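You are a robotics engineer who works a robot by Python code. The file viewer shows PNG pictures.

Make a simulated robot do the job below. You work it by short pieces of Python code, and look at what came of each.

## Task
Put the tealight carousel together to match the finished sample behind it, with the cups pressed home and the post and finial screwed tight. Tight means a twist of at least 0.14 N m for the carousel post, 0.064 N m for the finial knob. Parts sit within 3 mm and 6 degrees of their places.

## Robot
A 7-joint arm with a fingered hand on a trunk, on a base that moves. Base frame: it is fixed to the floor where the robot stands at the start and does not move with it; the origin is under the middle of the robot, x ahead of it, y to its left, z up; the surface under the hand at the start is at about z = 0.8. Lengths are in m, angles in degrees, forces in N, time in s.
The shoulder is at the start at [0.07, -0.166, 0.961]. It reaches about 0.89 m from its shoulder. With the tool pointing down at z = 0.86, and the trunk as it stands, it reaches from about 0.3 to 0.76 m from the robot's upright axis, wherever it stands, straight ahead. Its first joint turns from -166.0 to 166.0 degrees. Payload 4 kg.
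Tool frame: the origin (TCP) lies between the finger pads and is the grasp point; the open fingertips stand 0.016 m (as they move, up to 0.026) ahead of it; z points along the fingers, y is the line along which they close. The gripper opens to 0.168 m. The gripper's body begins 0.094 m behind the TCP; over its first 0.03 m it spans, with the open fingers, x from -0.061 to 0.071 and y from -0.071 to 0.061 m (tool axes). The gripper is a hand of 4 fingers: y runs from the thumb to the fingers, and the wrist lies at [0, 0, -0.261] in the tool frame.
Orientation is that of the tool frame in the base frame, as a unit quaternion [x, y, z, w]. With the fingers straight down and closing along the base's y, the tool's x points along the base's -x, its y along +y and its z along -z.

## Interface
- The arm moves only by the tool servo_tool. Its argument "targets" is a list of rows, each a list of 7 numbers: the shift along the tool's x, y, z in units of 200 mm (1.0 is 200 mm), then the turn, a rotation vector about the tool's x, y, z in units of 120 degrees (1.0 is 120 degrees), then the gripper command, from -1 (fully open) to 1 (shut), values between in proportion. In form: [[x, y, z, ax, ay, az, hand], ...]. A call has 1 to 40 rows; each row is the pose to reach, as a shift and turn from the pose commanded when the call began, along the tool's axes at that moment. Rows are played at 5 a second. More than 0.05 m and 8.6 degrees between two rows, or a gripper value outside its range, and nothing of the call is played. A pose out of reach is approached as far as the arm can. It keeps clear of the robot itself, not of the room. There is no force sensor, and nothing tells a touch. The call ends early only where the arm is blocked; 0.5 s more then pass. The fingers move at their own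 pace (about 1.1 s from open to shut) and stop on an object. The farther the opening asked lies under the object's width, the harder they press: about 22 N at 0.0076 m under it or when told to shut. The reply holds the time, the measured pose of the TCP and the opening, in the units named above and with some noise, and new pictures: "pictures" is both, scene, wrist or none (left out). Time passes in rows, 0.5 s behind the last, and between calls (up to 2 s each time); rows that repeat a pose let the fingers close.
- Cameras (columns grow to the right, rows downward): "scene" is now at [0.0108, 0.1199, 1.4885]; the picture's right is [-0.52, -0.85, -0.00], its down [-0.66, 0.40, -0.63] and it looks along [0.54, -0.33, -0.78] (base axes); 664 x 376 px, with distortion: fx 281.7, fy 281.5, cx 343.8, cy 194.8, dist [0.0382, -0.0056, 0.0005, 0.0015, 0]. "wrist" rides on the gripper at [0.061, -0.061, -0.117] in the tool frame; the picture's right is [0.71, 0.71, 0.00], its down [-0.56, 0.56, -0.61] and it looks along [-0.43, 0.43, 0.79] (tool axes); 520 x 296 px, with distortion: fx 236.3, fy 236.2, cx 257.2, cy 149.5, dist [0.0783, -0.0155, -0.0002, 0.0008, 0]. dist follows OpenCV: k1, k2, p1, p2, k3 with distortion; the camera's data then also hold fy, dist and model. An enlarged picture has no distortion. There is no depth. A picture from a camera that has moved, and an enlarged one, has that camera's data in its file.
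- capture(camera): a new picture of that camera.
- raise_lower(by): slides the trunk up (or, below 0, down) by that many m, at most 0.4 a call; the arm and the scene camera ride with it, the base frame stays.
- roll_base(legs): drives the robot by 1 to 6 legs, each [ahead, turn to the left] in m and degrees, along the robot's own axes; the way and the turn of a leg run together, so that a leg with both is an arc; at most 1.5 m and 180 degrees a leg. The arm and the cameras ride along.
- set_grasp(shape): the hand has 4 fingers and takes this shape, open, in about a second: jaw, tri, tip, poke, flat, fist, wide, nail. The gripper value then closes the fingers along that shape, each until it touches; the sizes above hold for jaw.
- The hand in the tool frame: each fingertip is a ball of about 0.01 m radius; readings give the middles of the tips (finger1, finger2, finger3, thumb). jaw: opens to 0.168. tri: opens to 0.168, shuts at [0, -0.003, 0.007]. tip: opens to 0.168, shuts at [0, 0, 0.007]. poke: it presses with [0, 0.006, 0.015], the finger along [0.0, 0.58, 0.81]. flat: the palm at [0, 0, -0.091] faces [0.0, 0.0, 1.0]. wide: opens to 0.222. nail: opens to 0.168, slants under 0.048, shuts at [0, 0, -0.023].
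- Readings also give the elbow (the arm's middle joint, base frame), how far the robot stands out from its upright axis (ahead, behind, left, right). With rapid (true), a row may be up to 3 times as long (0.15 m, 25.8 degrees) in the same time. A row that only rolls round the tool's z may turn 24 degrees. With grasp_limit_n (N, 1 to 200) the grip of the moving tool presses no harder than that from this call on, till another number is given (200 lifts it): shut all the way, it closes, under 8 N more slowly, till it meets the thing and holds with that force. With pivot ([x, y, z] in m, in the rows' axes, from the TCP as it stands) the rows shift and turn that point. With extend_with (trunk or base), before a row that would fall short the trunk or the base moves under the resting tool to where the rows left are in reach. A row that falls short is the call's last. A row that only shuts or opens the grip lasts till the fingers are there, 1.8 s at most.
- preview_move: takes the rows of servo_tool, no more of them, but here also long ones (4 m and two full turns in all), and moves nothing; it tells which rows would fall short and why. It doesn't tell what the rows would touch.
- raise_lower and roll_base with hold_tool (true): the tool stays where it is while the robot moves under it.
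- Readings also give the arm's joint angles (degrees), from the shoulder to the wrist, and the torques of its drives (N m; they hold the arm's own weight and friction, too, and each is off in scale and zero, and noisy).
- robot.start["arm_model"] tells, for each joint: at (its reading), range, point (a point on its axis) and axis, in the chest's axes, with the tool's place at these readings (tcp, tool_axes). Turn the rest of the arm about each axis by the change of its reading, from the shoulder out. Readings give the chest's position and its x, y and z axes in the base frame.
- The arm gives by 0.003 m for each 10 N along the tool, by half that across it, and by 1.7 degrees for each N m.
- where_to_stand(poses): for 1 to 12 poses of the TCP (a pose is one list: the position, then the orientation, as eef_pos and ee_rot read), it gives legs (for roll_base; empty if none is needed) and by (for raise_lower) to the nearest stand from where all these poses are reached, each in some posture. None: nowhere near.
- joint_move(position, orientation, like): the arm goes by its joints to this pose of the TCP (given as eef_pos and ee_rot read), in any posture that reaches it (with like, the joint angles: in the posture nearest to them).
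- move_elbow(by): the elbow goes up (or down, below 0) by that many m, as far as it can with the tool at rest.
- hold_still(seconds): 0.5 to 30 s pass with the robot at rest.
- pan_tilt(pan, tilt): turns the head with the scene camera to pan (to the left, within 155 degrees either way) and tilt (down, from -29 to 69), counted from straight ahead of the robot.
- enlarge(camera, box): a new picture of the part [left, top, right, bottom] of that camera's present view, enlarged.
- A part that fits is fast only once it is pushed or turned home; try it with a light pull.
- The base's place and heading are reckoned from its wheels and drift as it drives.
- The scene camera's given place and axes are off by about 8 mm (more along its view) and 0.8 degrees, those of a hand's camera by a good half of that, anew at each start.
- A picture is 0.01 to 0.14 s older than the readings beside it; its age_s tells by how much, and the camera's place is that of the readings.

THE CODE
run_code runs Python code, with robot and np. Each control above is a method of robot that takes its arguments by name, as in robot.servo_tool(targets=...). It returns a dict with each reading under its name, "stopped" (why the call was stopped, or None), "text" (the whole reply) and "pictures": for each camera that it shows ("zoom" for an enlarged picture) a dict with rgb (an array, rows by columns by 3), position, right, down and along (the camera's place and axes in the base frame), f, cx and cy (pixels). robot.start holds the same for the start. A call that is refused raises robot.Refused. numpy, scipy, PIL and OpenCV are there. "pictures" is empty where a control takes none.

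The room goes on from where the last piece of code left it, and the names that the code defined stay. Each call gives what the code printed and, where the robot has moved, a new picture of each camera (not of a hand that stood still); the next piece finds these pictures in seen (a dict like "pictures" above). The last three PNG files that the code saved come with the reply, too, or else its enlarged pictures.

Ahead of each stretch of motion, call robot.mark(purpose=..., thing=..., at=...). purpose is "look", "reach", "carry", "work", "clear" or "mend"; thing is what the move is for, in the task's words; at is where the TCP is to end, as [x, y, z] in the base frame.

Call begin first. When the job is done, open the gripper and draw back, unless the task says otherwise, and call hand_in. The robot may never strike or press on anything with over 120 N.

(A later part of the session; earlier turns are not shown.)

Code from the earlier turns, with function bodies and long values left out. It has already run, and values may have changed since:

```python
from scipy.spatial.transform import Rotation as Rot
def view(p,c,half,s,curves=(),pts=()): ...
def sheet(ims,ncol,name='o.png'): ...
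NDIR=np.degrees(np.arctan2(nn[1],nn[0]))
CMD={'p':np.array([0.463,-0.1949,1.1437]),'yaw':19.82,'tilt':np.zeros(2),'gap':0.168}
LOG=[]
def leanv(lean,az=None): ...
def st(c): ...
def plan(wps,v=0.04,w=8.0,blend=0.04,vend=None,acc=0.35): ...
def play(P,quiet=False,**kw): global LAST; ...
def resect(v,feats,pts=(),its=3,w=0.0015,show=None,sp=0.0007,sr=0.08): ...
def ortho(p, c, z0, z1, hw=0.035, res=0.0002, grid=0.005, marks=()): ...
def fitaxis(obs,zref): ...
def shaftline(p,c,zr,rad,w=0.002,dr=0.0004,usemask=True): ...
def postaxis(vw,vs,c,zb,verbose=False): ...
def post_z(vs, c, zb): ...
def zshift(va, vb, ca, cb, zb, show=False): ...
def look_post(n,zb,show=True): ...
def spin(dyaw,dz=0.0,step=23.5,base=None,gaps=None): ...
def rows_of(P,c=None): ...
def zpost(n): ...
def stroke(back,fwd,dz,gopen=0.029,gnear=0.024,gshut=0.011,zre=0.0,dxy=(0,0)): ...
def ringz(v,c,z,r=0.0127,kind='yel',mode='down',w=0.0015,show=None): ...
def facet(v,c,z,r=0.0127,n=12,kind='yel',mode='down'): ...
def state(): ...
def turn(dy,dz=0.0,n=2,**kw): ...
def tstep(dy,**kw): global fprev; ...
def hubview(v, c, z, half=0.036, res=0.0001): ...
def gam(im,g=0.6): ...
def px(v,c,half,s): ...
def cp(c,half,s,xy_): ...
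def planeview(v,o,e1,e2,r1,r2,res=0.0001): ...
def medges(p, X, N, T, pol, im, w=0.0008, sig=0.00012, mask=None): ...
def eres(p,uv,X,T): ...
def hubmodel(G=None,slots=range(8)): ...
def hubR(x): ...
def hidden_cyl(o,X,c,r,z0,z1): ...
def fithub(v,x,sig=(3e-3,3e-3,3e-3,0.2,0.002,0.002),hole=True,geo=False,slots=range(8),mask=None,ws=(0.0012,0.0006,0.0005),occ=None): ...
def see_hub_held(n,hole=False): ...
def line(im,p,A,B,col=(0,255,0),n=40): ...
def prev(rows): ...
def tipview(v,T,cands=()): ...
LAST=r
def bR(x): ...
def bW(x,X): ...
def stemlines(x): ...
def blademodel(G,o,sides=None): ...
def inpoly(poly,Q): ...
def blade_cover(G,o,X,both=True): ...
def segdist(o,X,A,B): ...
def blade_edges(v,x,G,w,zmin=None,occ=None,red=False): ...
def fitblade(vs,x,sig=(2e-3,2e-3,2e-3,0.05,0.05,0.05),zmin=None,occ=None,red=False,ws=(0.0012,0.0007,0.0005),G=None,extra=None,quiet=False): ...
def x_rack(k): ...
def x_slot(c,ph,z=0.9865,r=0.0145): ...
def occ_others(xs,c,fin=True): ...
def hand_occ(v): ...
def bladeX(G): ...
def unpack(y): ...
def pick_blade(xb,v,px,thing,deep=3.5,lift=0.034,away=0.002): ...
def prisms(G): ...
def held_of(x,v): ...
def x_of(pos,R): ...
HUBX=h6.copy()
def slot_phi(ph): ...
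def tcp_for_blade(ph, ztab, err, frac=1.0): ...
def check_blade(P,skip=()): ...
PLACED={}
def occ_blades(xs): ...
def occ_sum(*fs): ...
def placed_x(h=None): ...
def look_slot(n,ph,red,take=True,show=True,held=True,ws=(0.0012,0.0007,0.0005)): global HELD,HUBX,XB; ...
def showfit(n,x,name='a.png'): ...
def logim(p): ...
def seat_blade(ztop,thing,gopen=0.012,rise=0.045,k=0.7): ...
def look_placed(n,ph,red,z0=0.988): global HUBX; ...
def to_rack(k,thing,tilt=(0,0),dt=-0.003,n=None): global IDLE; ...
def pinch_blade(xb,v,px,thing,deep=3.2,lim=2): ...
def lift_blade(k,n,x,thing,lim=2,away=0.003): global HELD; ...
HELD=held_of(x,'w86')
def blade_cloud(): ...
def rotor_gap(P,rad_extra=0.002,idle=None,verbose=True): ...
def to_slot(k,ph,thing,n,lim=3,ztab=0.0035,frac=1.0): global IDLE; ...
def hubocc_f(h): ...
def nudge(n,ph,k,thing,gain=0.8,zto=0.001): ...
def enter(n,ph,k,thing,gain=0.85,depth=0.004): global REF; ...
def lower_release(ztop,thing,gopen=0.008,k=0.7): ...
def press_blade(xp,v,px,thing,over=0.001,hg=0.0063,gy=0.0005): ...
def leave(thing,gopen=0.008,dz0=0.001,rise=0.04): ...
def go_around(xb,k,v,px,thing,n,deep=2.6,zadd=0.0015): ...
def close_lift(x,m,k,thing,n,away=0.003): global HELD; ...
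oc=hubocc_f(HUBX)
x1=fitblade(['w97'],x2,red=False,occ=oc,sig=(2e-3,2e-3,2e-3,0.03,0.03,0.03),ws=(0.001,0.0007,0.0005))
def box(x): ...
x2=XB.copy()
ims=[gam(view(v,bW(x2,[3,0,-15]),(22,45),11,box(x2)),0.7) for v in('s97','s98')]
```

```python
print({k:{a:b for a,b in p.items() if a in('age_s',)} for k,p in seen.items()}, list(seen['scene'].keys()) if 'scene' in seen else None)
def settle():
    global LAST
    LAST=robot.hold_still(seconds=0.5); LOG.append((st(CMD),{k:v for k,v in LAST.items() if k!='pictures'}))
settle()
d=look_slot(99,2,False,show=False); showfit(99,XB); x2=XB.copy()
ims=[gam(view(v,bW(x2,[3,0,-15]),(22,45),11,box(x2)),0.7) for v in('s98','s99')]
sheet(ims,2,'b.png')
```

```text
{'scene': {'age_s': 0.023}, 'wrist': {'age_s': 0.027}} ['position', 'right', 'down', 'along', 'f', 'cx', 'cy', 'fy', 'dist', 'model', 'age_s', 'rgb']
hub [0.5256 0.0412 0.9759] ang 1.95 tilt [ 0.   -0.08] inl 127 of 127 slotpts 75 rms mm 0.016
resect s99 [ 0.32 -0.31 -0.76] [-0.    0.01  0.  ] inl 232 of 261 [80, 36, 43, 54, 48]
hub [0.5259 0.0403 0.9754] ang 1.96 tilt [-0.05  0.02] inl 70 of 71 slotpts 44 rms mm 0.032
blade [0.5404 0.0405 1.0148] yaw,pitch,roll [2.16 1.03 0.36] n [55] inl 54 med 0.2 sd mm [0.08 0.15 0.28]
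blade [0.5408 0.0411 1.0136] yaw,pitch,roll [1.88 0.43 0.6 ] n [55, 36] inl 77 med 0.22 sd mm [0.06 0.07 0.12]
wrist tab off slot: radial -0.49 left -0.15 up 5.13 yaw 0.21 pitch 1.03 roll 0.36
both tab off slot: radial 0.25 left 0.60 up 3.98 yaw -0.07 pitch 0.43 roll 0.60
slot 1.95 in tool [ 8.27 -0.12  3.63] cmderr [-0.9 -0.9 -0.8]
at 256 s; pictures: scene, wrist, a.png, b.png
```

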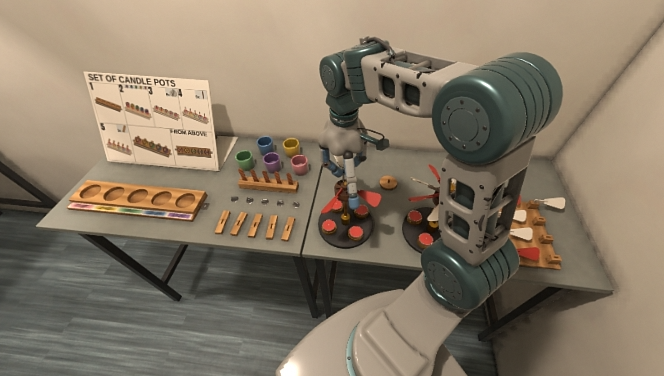

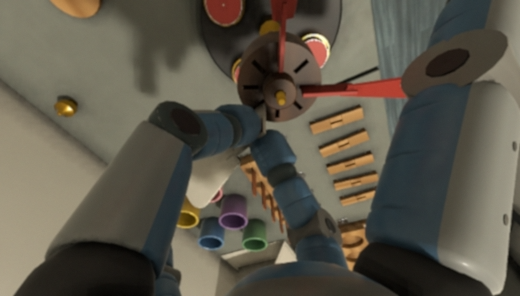

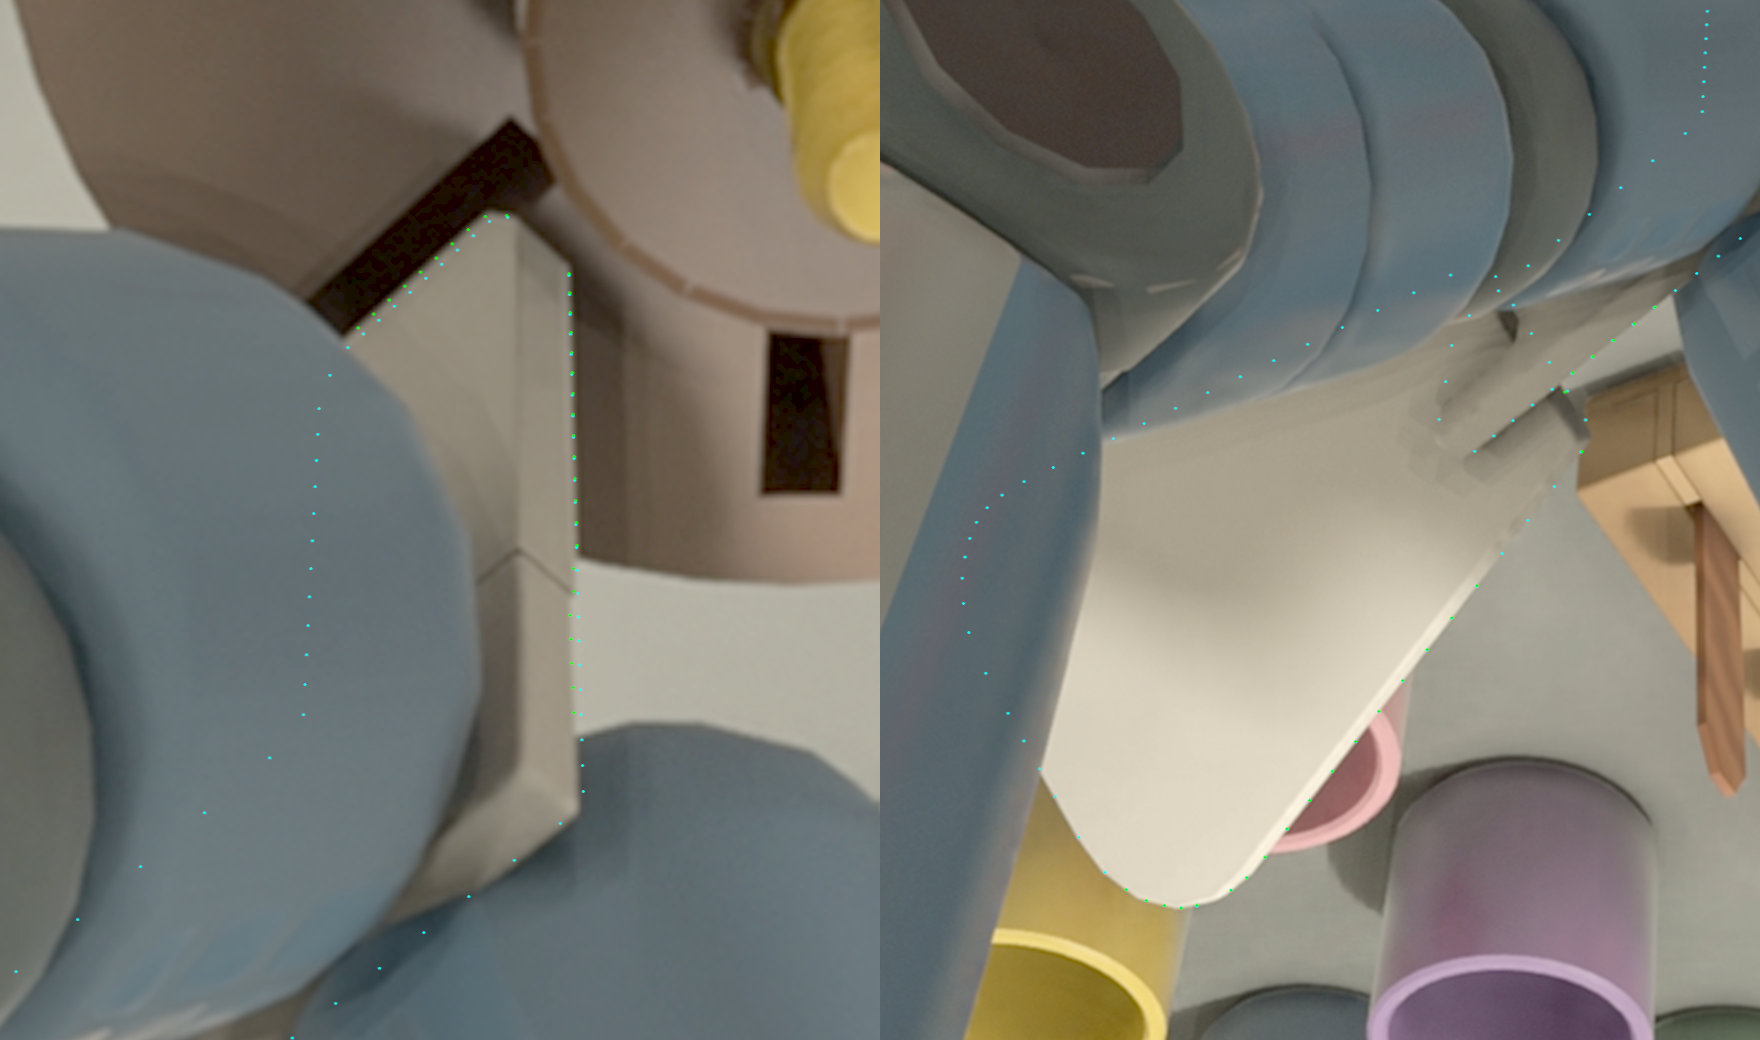

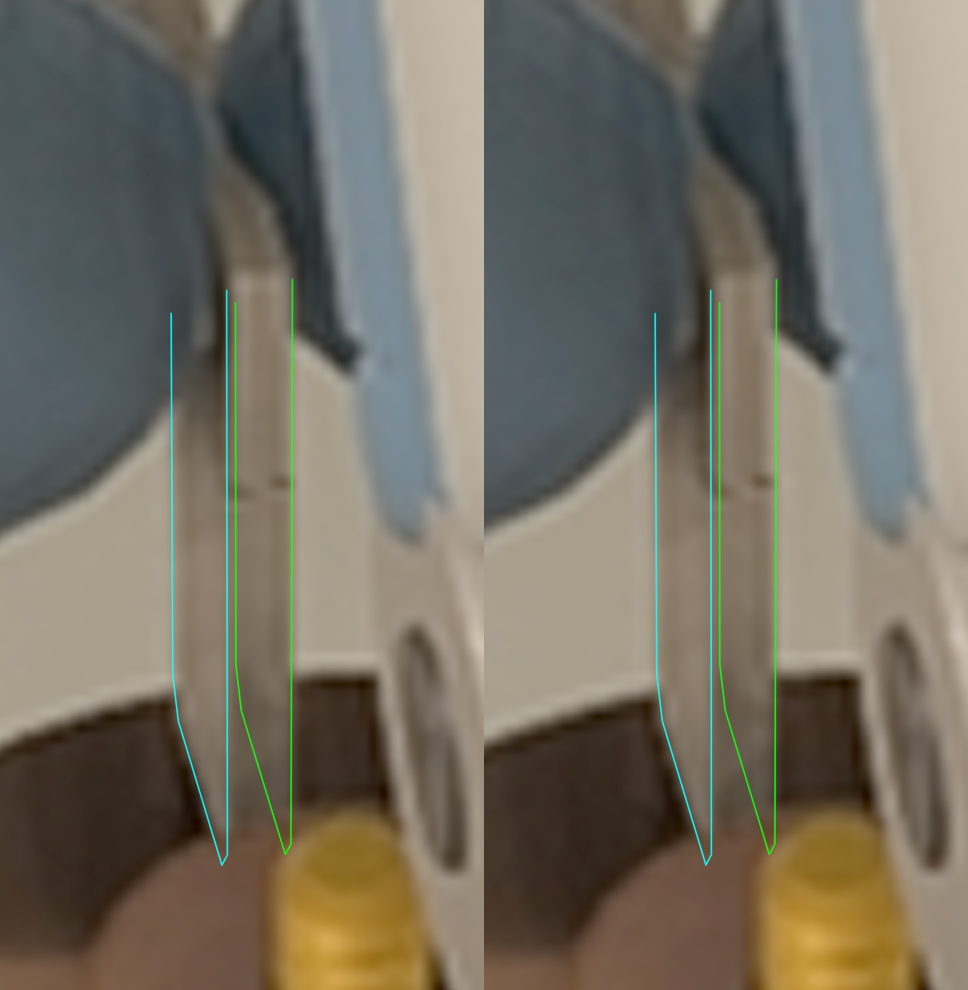

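```python
def set_d(radial,left,up):
    R=Rot.from_rotvec([0,0,np.radians(look_slot.ph)]); look_slot.d=-R.apply(np.array([radial,left,up])*1e-3)
set_d(0.1,0.42,4.3)
d=enter(100,2,'b2','white blade')
```

```text
t 257.3 rows 4 cmd [0.5499 0.042  1.0099] 1.8 err mm [-0.1  0.1 -1.1] deg [ 0.06  0.04 -0.11] gap 0.0 stopped None
  q [79.4, -83.7, 8.6, 105.4, -0.8, 64.4, -67.0] tau [-0.04, -0.1, -8.24, -9.36, 0.07, -0.08, 0.03] chest z 1.0978
  tips [[0.1168, -0.0004, -0.0076], [-0.0006, 0.008, 0.0071], [-0.112, 0.0002, -0.0026], [0.0003, -0.0091, 0.006]]
force [-0.3  0.   0.9]
hub [0.5265 0.0414 0.9755] ang 1.92 tilt [-0.06 -0.09] inl 107 of 107 slotpts 61 rms mm 0.015
resect s100 [ 0.39 -0.3  -0.79] [-0.    0.01  0.  ] inl 225 of 257 [79, 36, 39, 55, 48]
hub [0.5259 0.0403 0.9754] ang 1.96 tilt [-0.04  0.06] inl 73 of 76 slotpts 47 rms mm 0.031
blade [0.5411 0.0403 1.0037] yaw,pitch,roll [2.07 1.11 1.24] n [40] inl 40 med 0.2 sd mm [0.35 0.37 0.69]
blade [0.541  0.0401 1.004 ] yaw,pitch,roll [2.1  1.19 1.06] n [40, 19] inl 59 med 0.2 sd mm [0.06 0.08 0.12]
wrist tab off slot: radial 0.12 left 0.19 up -5.93 yaw 0.15 pitch 1.11 roll 1.24
both tab off slot: radial -0.08 left -0.06 up -5.68 yaw 0.18 pitch 1.19 roll 1.06
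slot 1.92 in tool [ 8.09 -0.26  3.3 ] cmderr [-0.9 -1.4 -2.4]
at 257 s; pictures: scene, wrist, a.png, b.png
```

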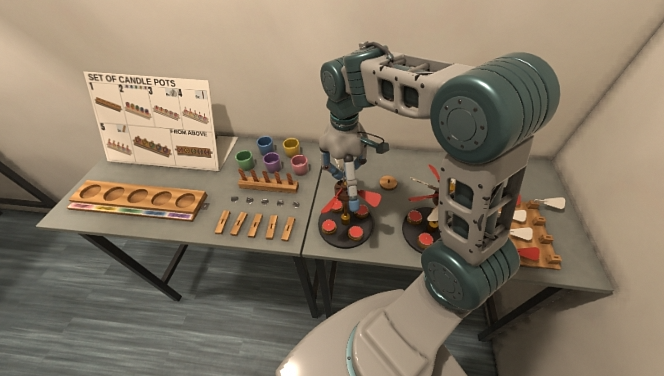

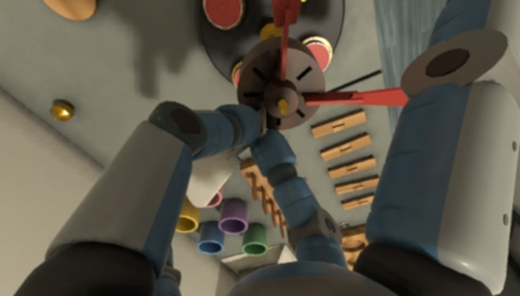

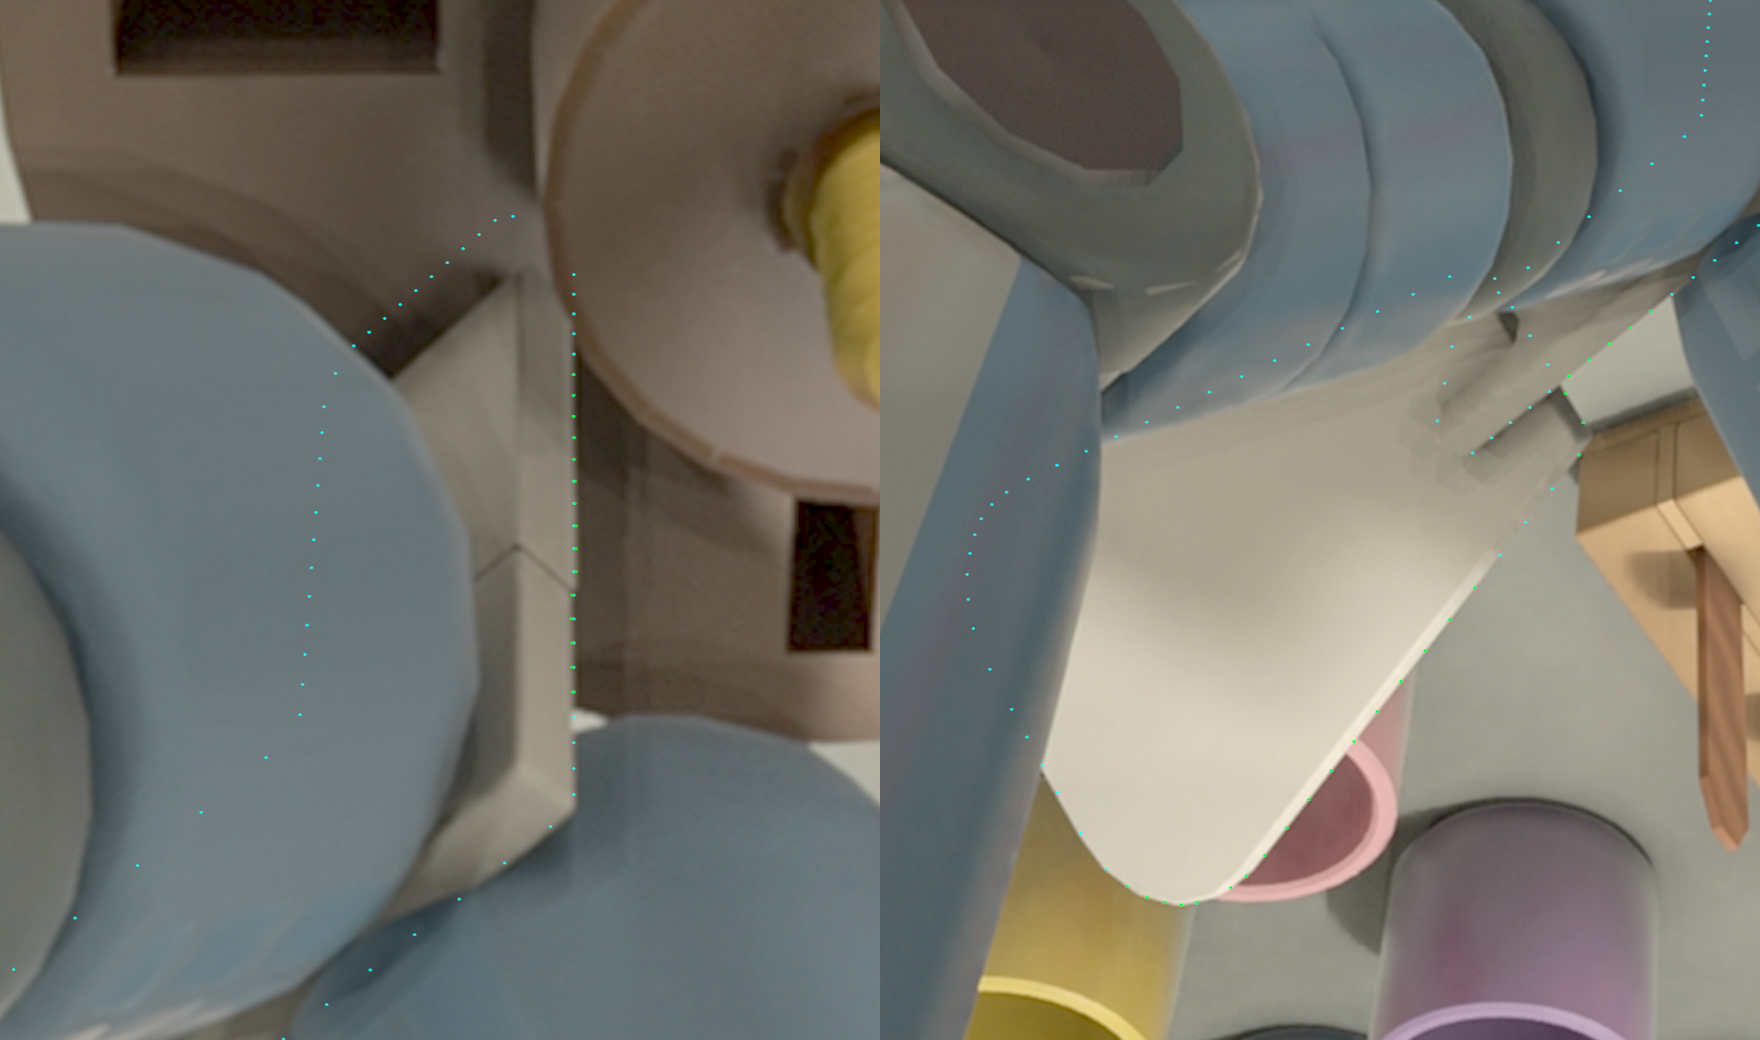

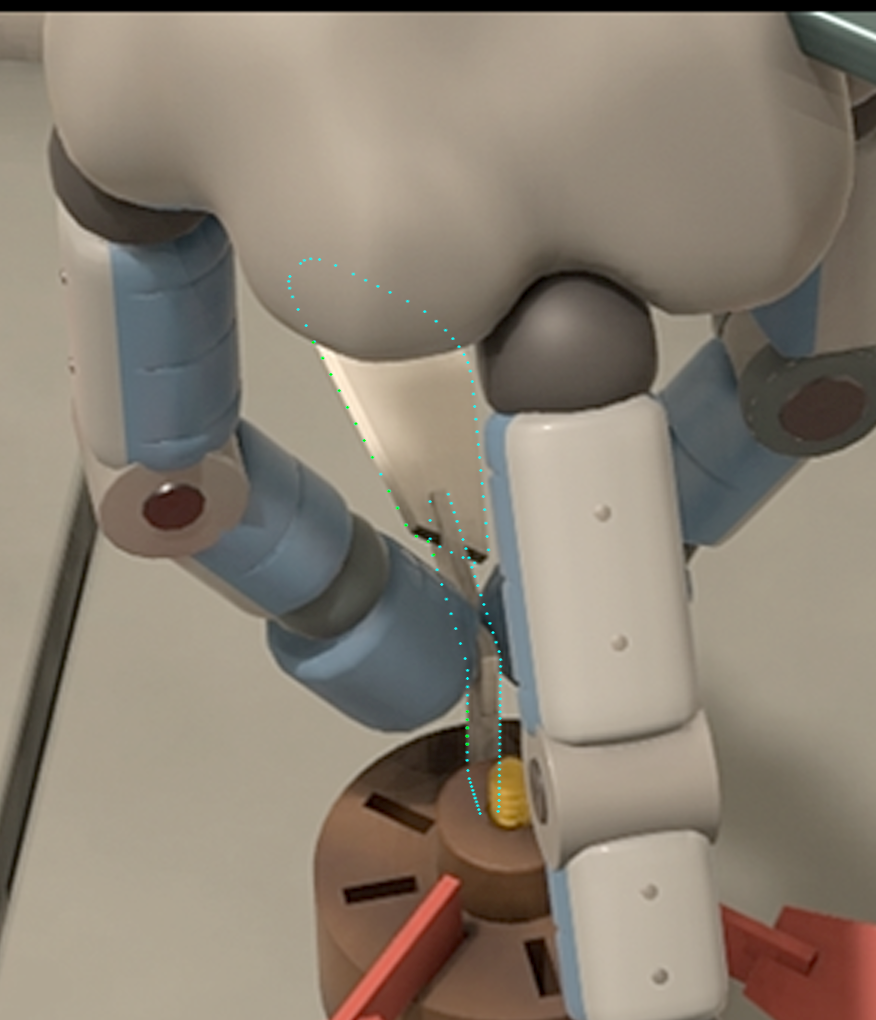

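```python
lower_release(0.9892,'white blade')
xp=look_placed(101,2,False,z0=0.988); showfit(101,xp)
```

```text
t 258.8 rows 4 cmd [0.5499 0.042  0.9951] 1.8 err mm [-1.2 -0.2 -0.5] deg [ 0.06  0.04 -0.11] gap 0.0069 stopped None
  q [79.7, -84.1, 9.5, 107.1, -0.7, 61.8, -66.9] tau [-0.01, 0.3, -8.27, -9.28, -0.03, -0.02, 0.01] chest z 1.0978
  tips [[0.1168, -0.0004, -0.0076], [0.0, 0.0126, 0.0066], [-0.112, 0.0002, -0.0026], [-0.0002, -0.0135, 0.006]]
resect s101 [ 0.28 -0.32 -0.71] [-0.    0.01  0.  ] inl 219 of 251 [81, 37, 31, 54, 48]
hub [0.5259 0.0409 0.9758] ang 1.83 tilt [-0.03 -0.06] inl 78 of 78 slotpts 37 rms mm 0.016
hub [0.5259 0.0403 0.9754] ang 1.91 tilt [-0.05  0.11] inl 49 of 50 slotpts 30 rms mm 0.032
blade [0.5409 0.0406 0.9876] yaw,pitch,roll [2.05 1.74 0.18] n [42, 15] inl 56 med 0.21 sd mm [0.07 0.08 0.14]
stem top over hub top mm 12.2 r 14.99 yaw off 0.22
at 259 s; pictures: scene, wrist, a.png, b.png
```

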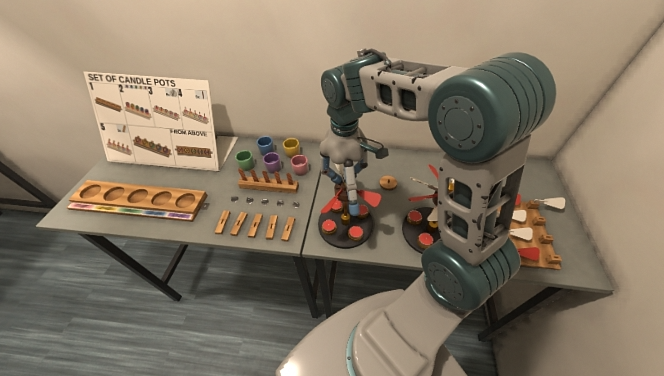

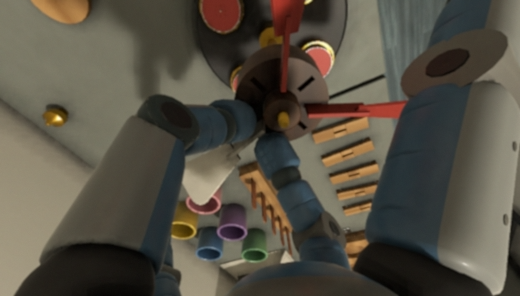

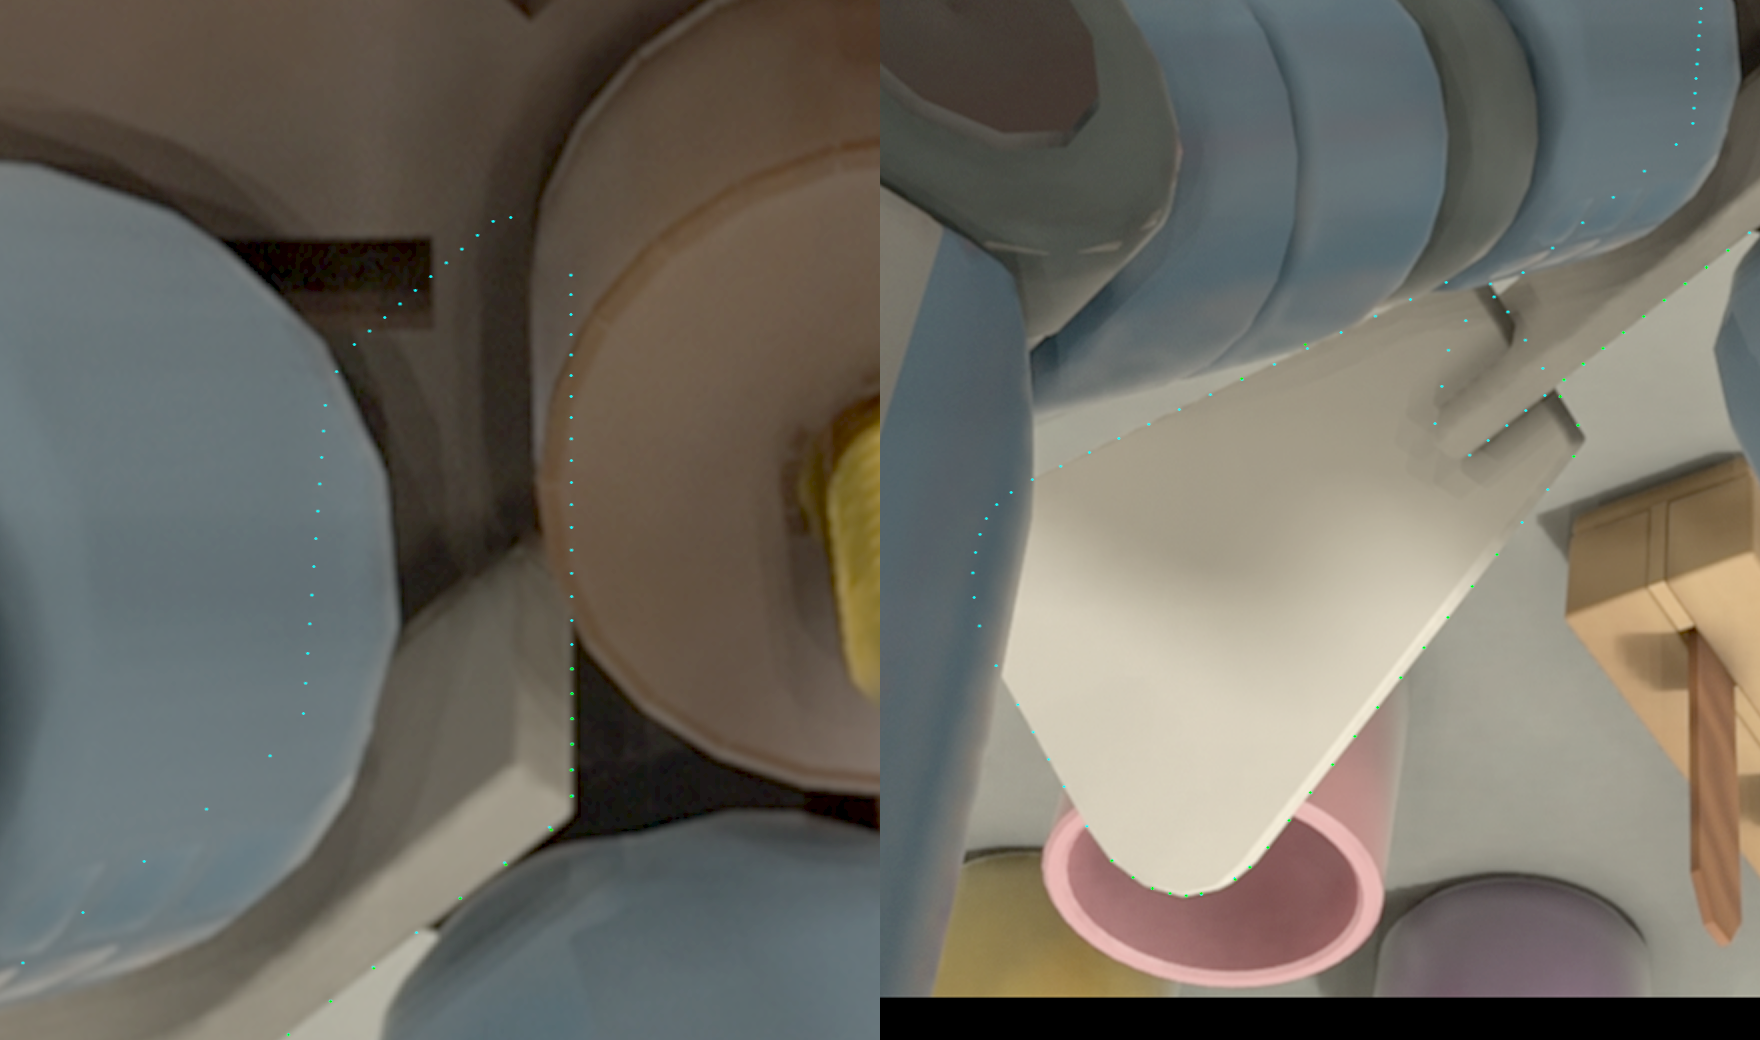

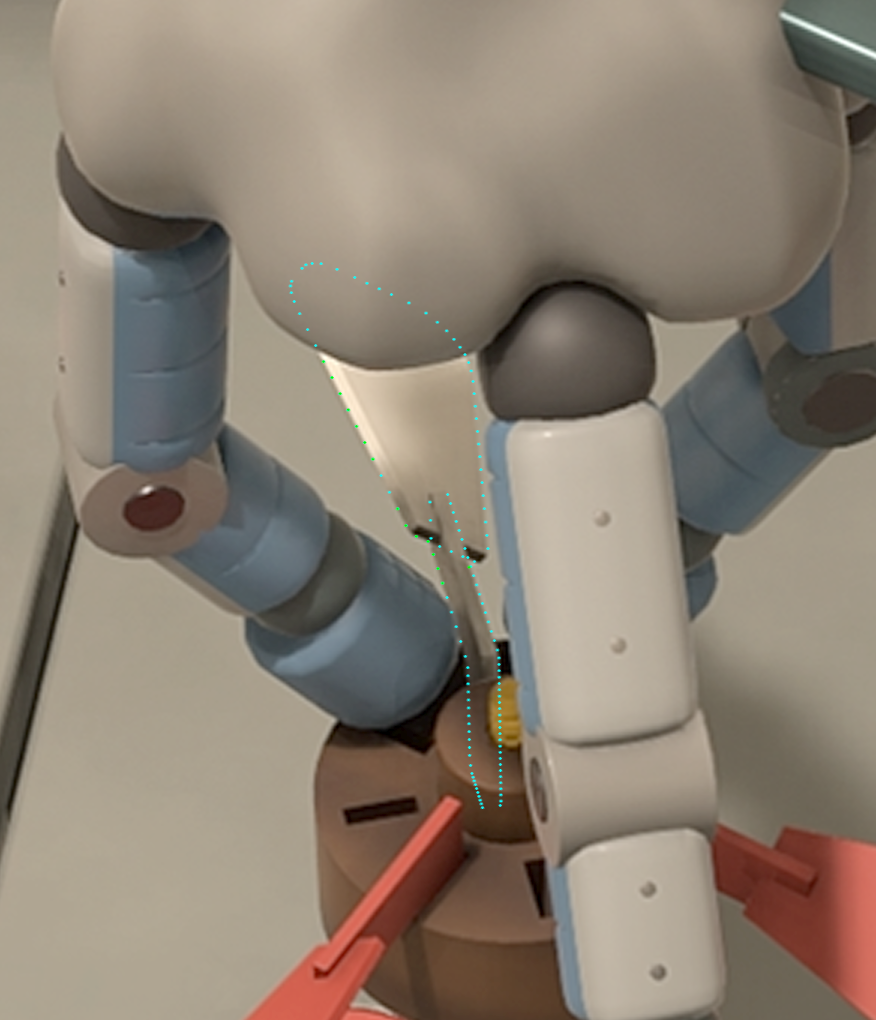

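```python
PLACED[3.5]=('b2',0.001)
def rise(thing,h=0.035):
    P=plan([dict(d=[0,0,h])],v=0.02); P[:,6]=np.where(P[:,2]-CMD['p'][2]>0.012,0.022,CMD['gap'])
    robot.mark(purpose='clear',thing=thing,at=[float(x) for x in P[-1][:3]]); play(P,quiet=True)
rise('white blade')
xb=to_rack('b4','white blade',tilt=leanv(1.0,NDIR+90),n=102)
x,m=go_around(xb,'b4','w102',9,'white blade',103,deep=2.2)
```

```text
rows 22 {'rwall': (0.0096, 21), 'post': (0.0244, 0), 'myrotor': (0.0181, 0)}
t 264.9 rows 22 cmd [ 0.4748 -0.5415  0.875 ] -108.1 err mm [-2.4 -1.6 -1. ] deg [-0.34  0.05 -0.07] gap 0.0224 stopped None
  q [94.7, -18.8, 54.6, 59.5, -1.9, 66.3, -36.2] tau [0.16, -0.09, -15.33, -9.01, 0.07, -0.02, 0.01] chest z 1.0965
  tips [[0.1232, -0.0003, -0.0118], [-0.0006, 0.0211, 0.0064], [-0.1242, 0.0003, -0.013], [0.0005, -0.0213, 0.0063]]
blade [ 0.4729 -0.5384  0.8451] yaw,pitch,roll [-107.95    1.81   -0.47] n [57] inl 57 med 0.18 sd mm [0.12 0.18 0.38]
off the scene fit [-1.8  1.2  1.1] cmderr [-3.  -2.  -0.2]
t 266.2 rows 4 cmd [ 0.4712 -0.5453  0.8507] -108.1 err mm [-1.1 -1.8 -0.2] deg [-0.24  0.12 -0.07] gap 0.0123 stopped None
  q [94.6, -18.3, 57.2, 59.6, -1.6, 63.5, -36.8] tau [-0.27, 0.34, -14.99, -9.51, -0.12, 0.17, -0.01] chest z 1.0965
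  tips [[0.1219, 0.0007, -0.01], [-0.0002, 0.0124, 0.006], [-0.1225, -0.0003, -0.0111], [0.0003, -0.015, 0.0064]]
blade [ 0.4726 -0.5391  0.8453] yaw,pitch,roll [-107.92    2.02   -0.97] n [53] inl 53 med 0.18 sd mm [0.13 0.17 0.34]
in tool [9.04 0.55 4.94] to go (n,t,z) [-0.25  0.1  -0.83] wall gap 2.6
at 266 s; pictures: scene, wrist, a.png
```

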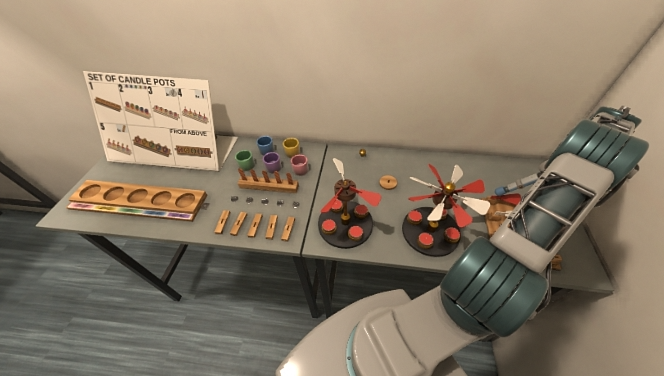

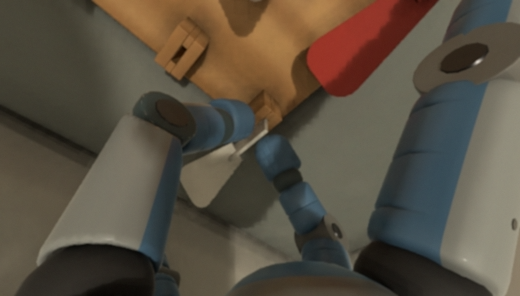

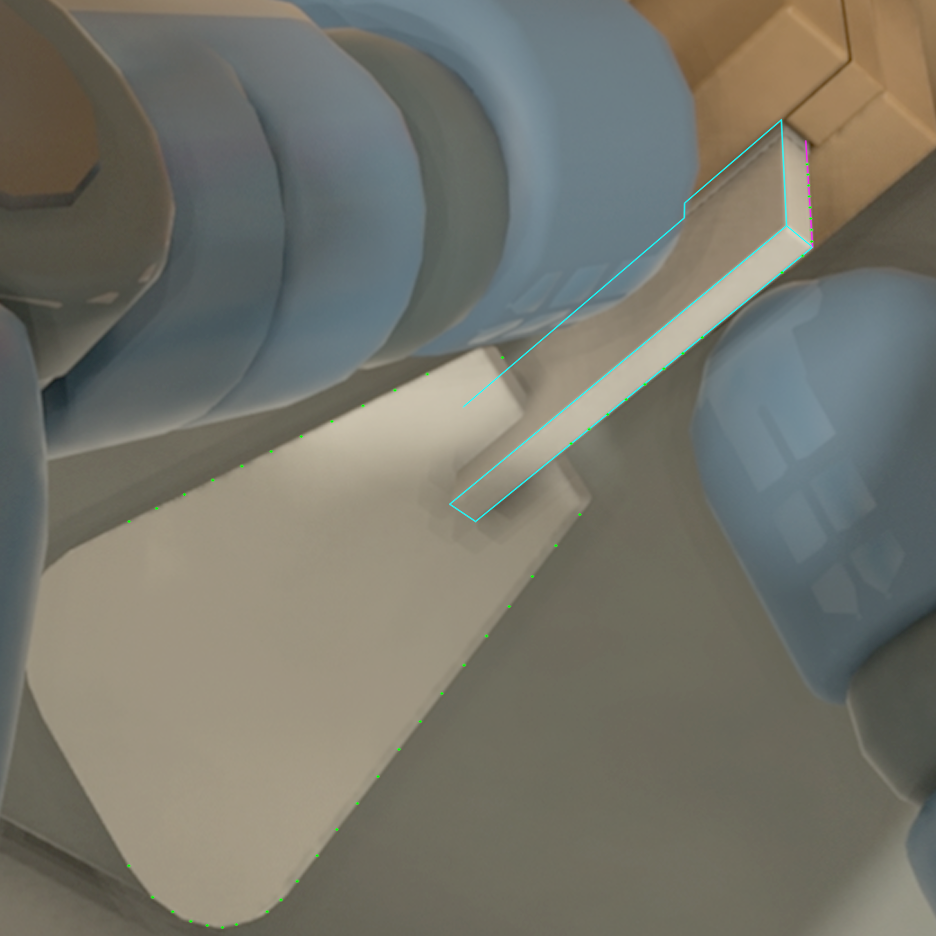

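```python
xh=close_lift(x,m,'b4','white blade',104)
assert abs(HELD[0][2]-0.004)<0.002 and abs(HELD[0][0]-0.009)<0.002 and len(fitblade.E[0]['uv'])>40
d=to_slot('b4',92,'white blade',105,ztab=0.004,frac=0.8)
```

```text
t 269.0 rows 5 cmd [ 0.472  -0.5423  0.8845] -108.1 err mm [-1.1 -0.9  0.2] deg [-0.34  0.05 -0.07] gap 0.002 stopped None
  q [96.1, -20.7, 54.0, 58.6, -1.9, 67.7, -35.8] tau [-0.29, 0.47, -14.68, -9.86, -0.15, 0.19, 0.02] chest z 1.0967
  tips [[0.117, 0.0001, -0.0063], [0.0, 0.0092, 0.0068], [-0.1116, -0.0001, -0.0024], [-0.0002, -0.0093, 0.0051]]
blade [ 0.4734 -0.5359  0.8816] yaw,pitch,roll [-107.74    2.74    1.11] n [58] inl 58 med 0.18 sd mm [0.13 0.12 0.33]
in tool [ 8.14 -0.25  2.98]
91.82698671340307 [0.5259 0.0637 1.0173] 91.50820686635366 [ 1.6103 -0.7421]
rows 32 {'rwall': (0.0204, 0), 'post': (0.0102, 31), 'myhub': (0.0248, 31)}
blade {'post': (0.006, 31), 'myhub': (0.0043, 31)}
hand to fitted blades (0.0123, 31, array([0.   , 0.01 , 0.006])) held blade to them (0.0098, 31)
t 275.9 rows 32 cmd [0.5259 0.0637 1.0173] 91.5 err mm [-0.5 -0.5 -0.9] deg [ 0.02 -0.04 -0.21] gap 0.002 stopped None
  q [87.0, -95.1, 10.4, 101.0, -2.5, 67.1, -151.0] tau [0.35, -0.37, -8.83, -9.0, -0.11, -0.19, 0.01] chest z 1.0955
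  tips [[0.1175, 0.0006, -0.0068], [0.0, 0.0092, 0.0068], [-0.1121, 0.0, -0.0036], [-0.0002, -0.0093, 0.0051]]
hub [0.5255 0.0406 0.9757] ang 1.9 tilt [-0.04 -0.04] inl 111 of 113 slotpts 62 rms mm 0.015
resect s105 [ 0.25 -0.29 -0.67] [-0.    0.01  0.  ] inl 240 of 272 [82, 37, 52, 54, 47]
hub [0.5259 0.0403 0.9754] ang 2.03 tilt [-0.05 -0.04] inl 75 of 76 slotpts 42 rms mm 0.028
blade [0.5265 0.0544 1.0131] yaw,pitch,roll [91.59  2.09  0.12] n [53] inl 51 med 0.18 sd mm [0.16 0.1  0.29]
blade [0.5261 0.0547 1.0122] yaw,pitch,roll [91.39  1.6   0.  ] n [53, 32] inl 82 med 0.34 sd mm [0.08 0.05 0.11]
wrist tab off slot: radial -1.63 left -1.04 up 3.42 yaw -0.30 pitch 2.09 roll 0.12
both tab off slot: radial -1.05 left -0.66 up 2.49 yaw -0.51 pitch 1.60 roll 0.00
slot 91.9 in tool [7.75 0.06 3.36] cmderr [-0.  -1.3 -1.6]
at 276 s; pictures: scene, wrist, a.png, b.png
```

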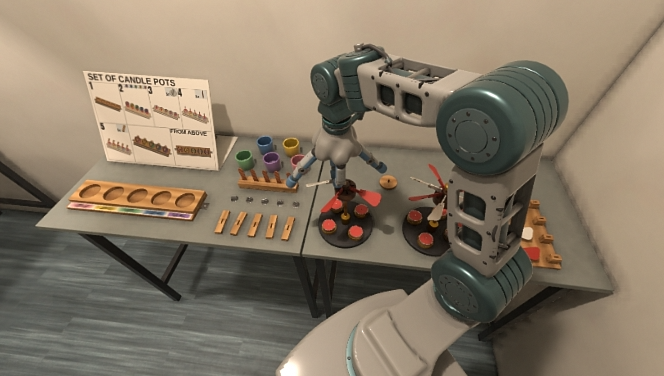

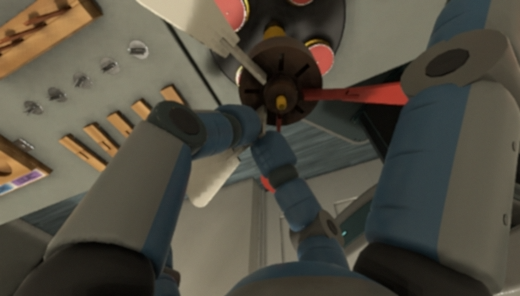

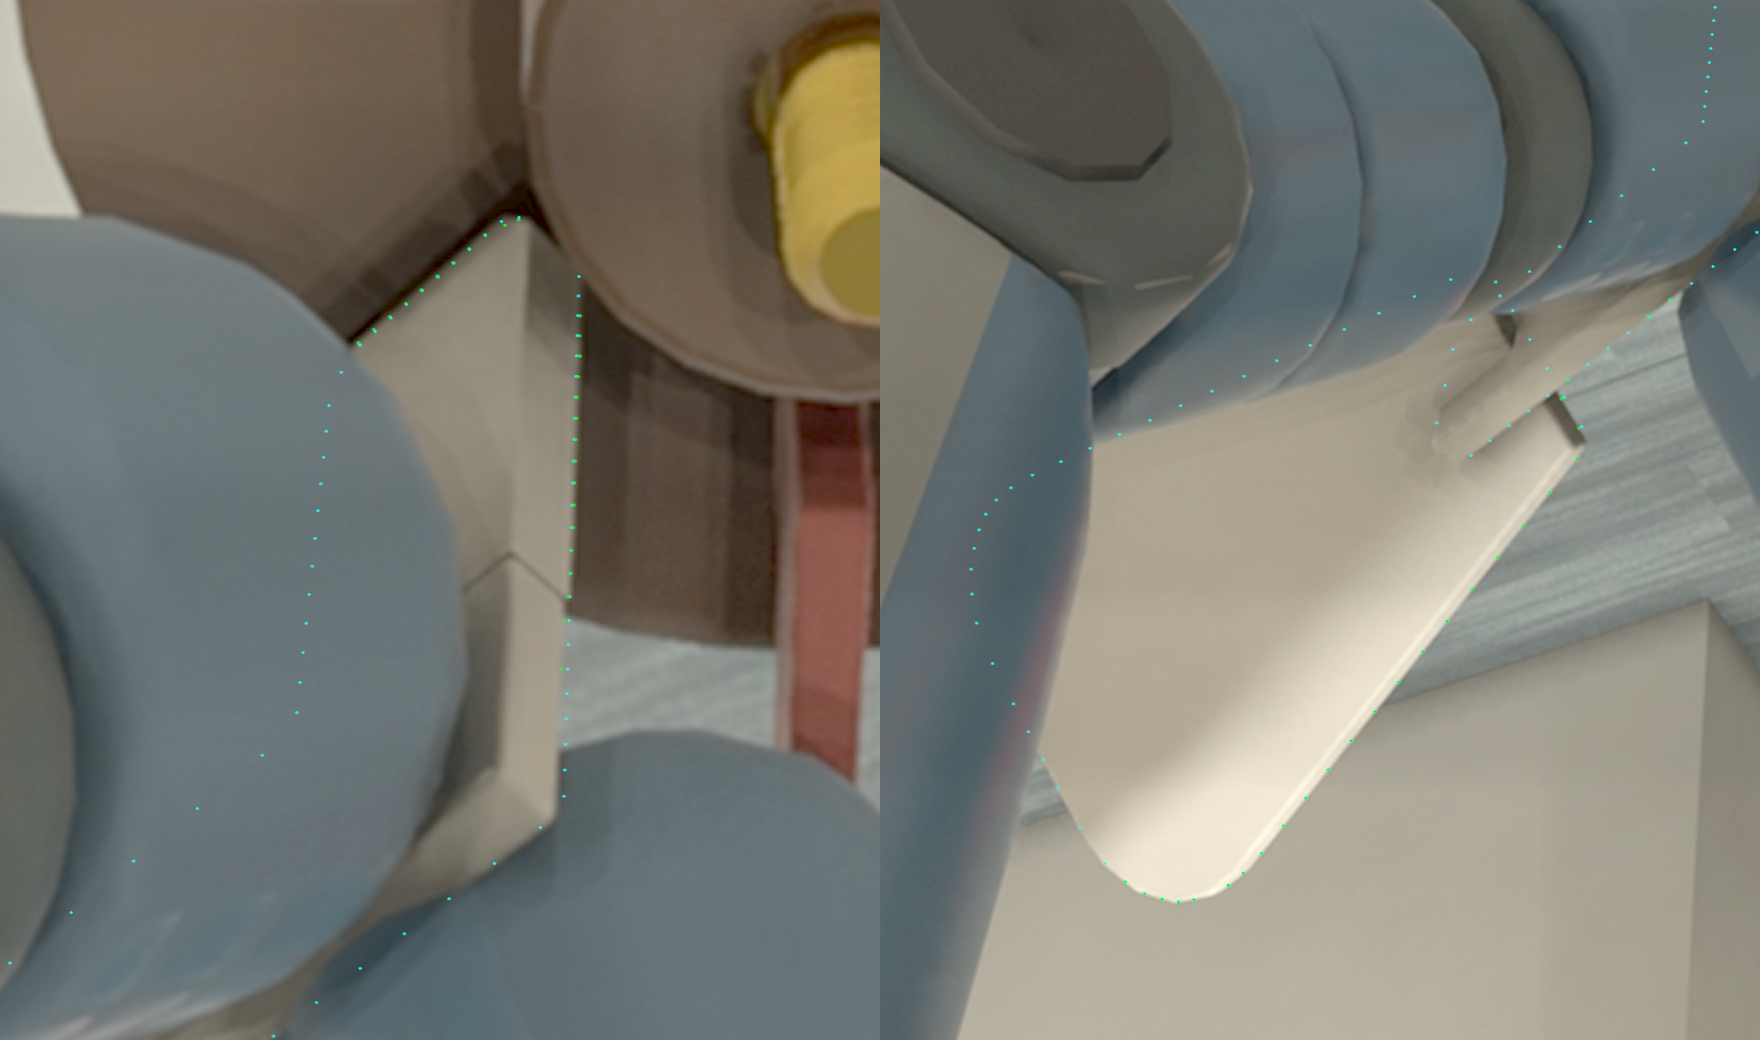

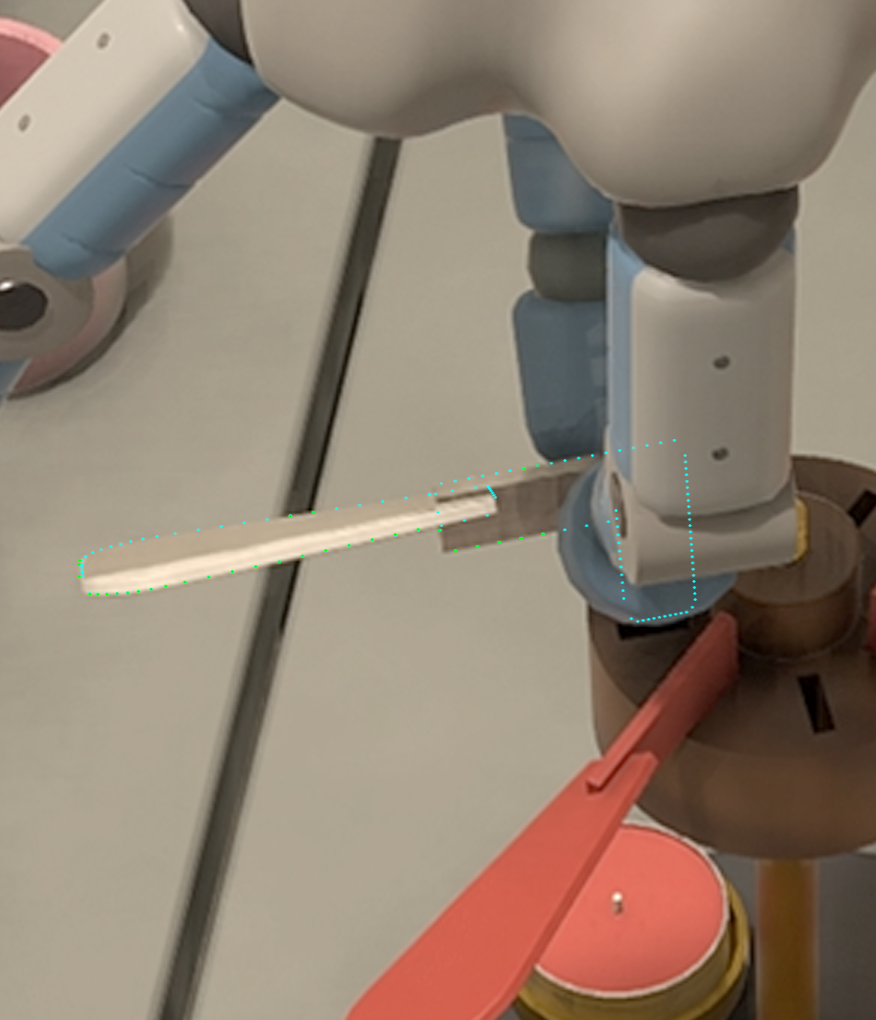

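```python
set_d(-1.15,-0.72,2.6)
d=nudge(106,92,'b4','white blade',gain=0.9,zto=0.002)
```

```text
t 276.6 rows 2 cmd [0.5252 0.0647 1.0167] 91.5 err mm [ 0.4 -1.2 -0.8] deg [ 0.02 -0.04 -0.21] gap 0.002 stopped None
  q [86.9, -95.4, 10.2, 101.2, -2.5, 67.0, -150.8] tau [-0.19, -0.28, -9.01, -9.3, 0.09, -0.11, 0.05] chest z 1.0955
  tips [[0.1175, 0.0006, -0.0068], [0.0, 0.0092, 0.0068], [-0.1121, 0.0, -0.0036], [-0.0002, -0.0093, 0.0051]]
hub [0.5257 0.0406 0.9758] ang 1.96 tilt [-0.06 -0.03] inl 120 of 120 slotpts 69 rms mm 0.016
resect s106 [ 0.24 -0.31 -0.69] [-0.    0.01 -0.  ] inl 241 of 270 [83, 36, 52, 52, 47]
hub [0.5259 0.0403 0.9754] ang 1.99 tilt [-0.03 -0.01] inl 73 of 74 slotpts 41 rms mm 0.034
blade [0.5254 0.0558 1.013 ] yaw,pitch,roll [91.62  1.99  0.09] n [54] inl 52 med 0.15 sd mm [0.15 0.09 0.29]
blade [0.5251 0.0559 1.0122] yaw,pitch,roll [91.48  1.56  0.1 ] n [52, 30] inl 78 med 0.23 sd mm [0.08 0.05 0.11]
wrist tab off slot: radial -0.21 left -0.05 up 3.27 yaw -0.34 pitch 1.99 roll 0.09
both tab off slot: radial 0.22 left 0.27 up 2.48 yaw -0.48 pitch 1.56 roll 0.10
slot 91.96 in tool [7.81 0.02 3.35] cmderr [-0.3 -1.  -1. ]
at 277 s; pictures: scene, wrist, a.png, b.png
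```

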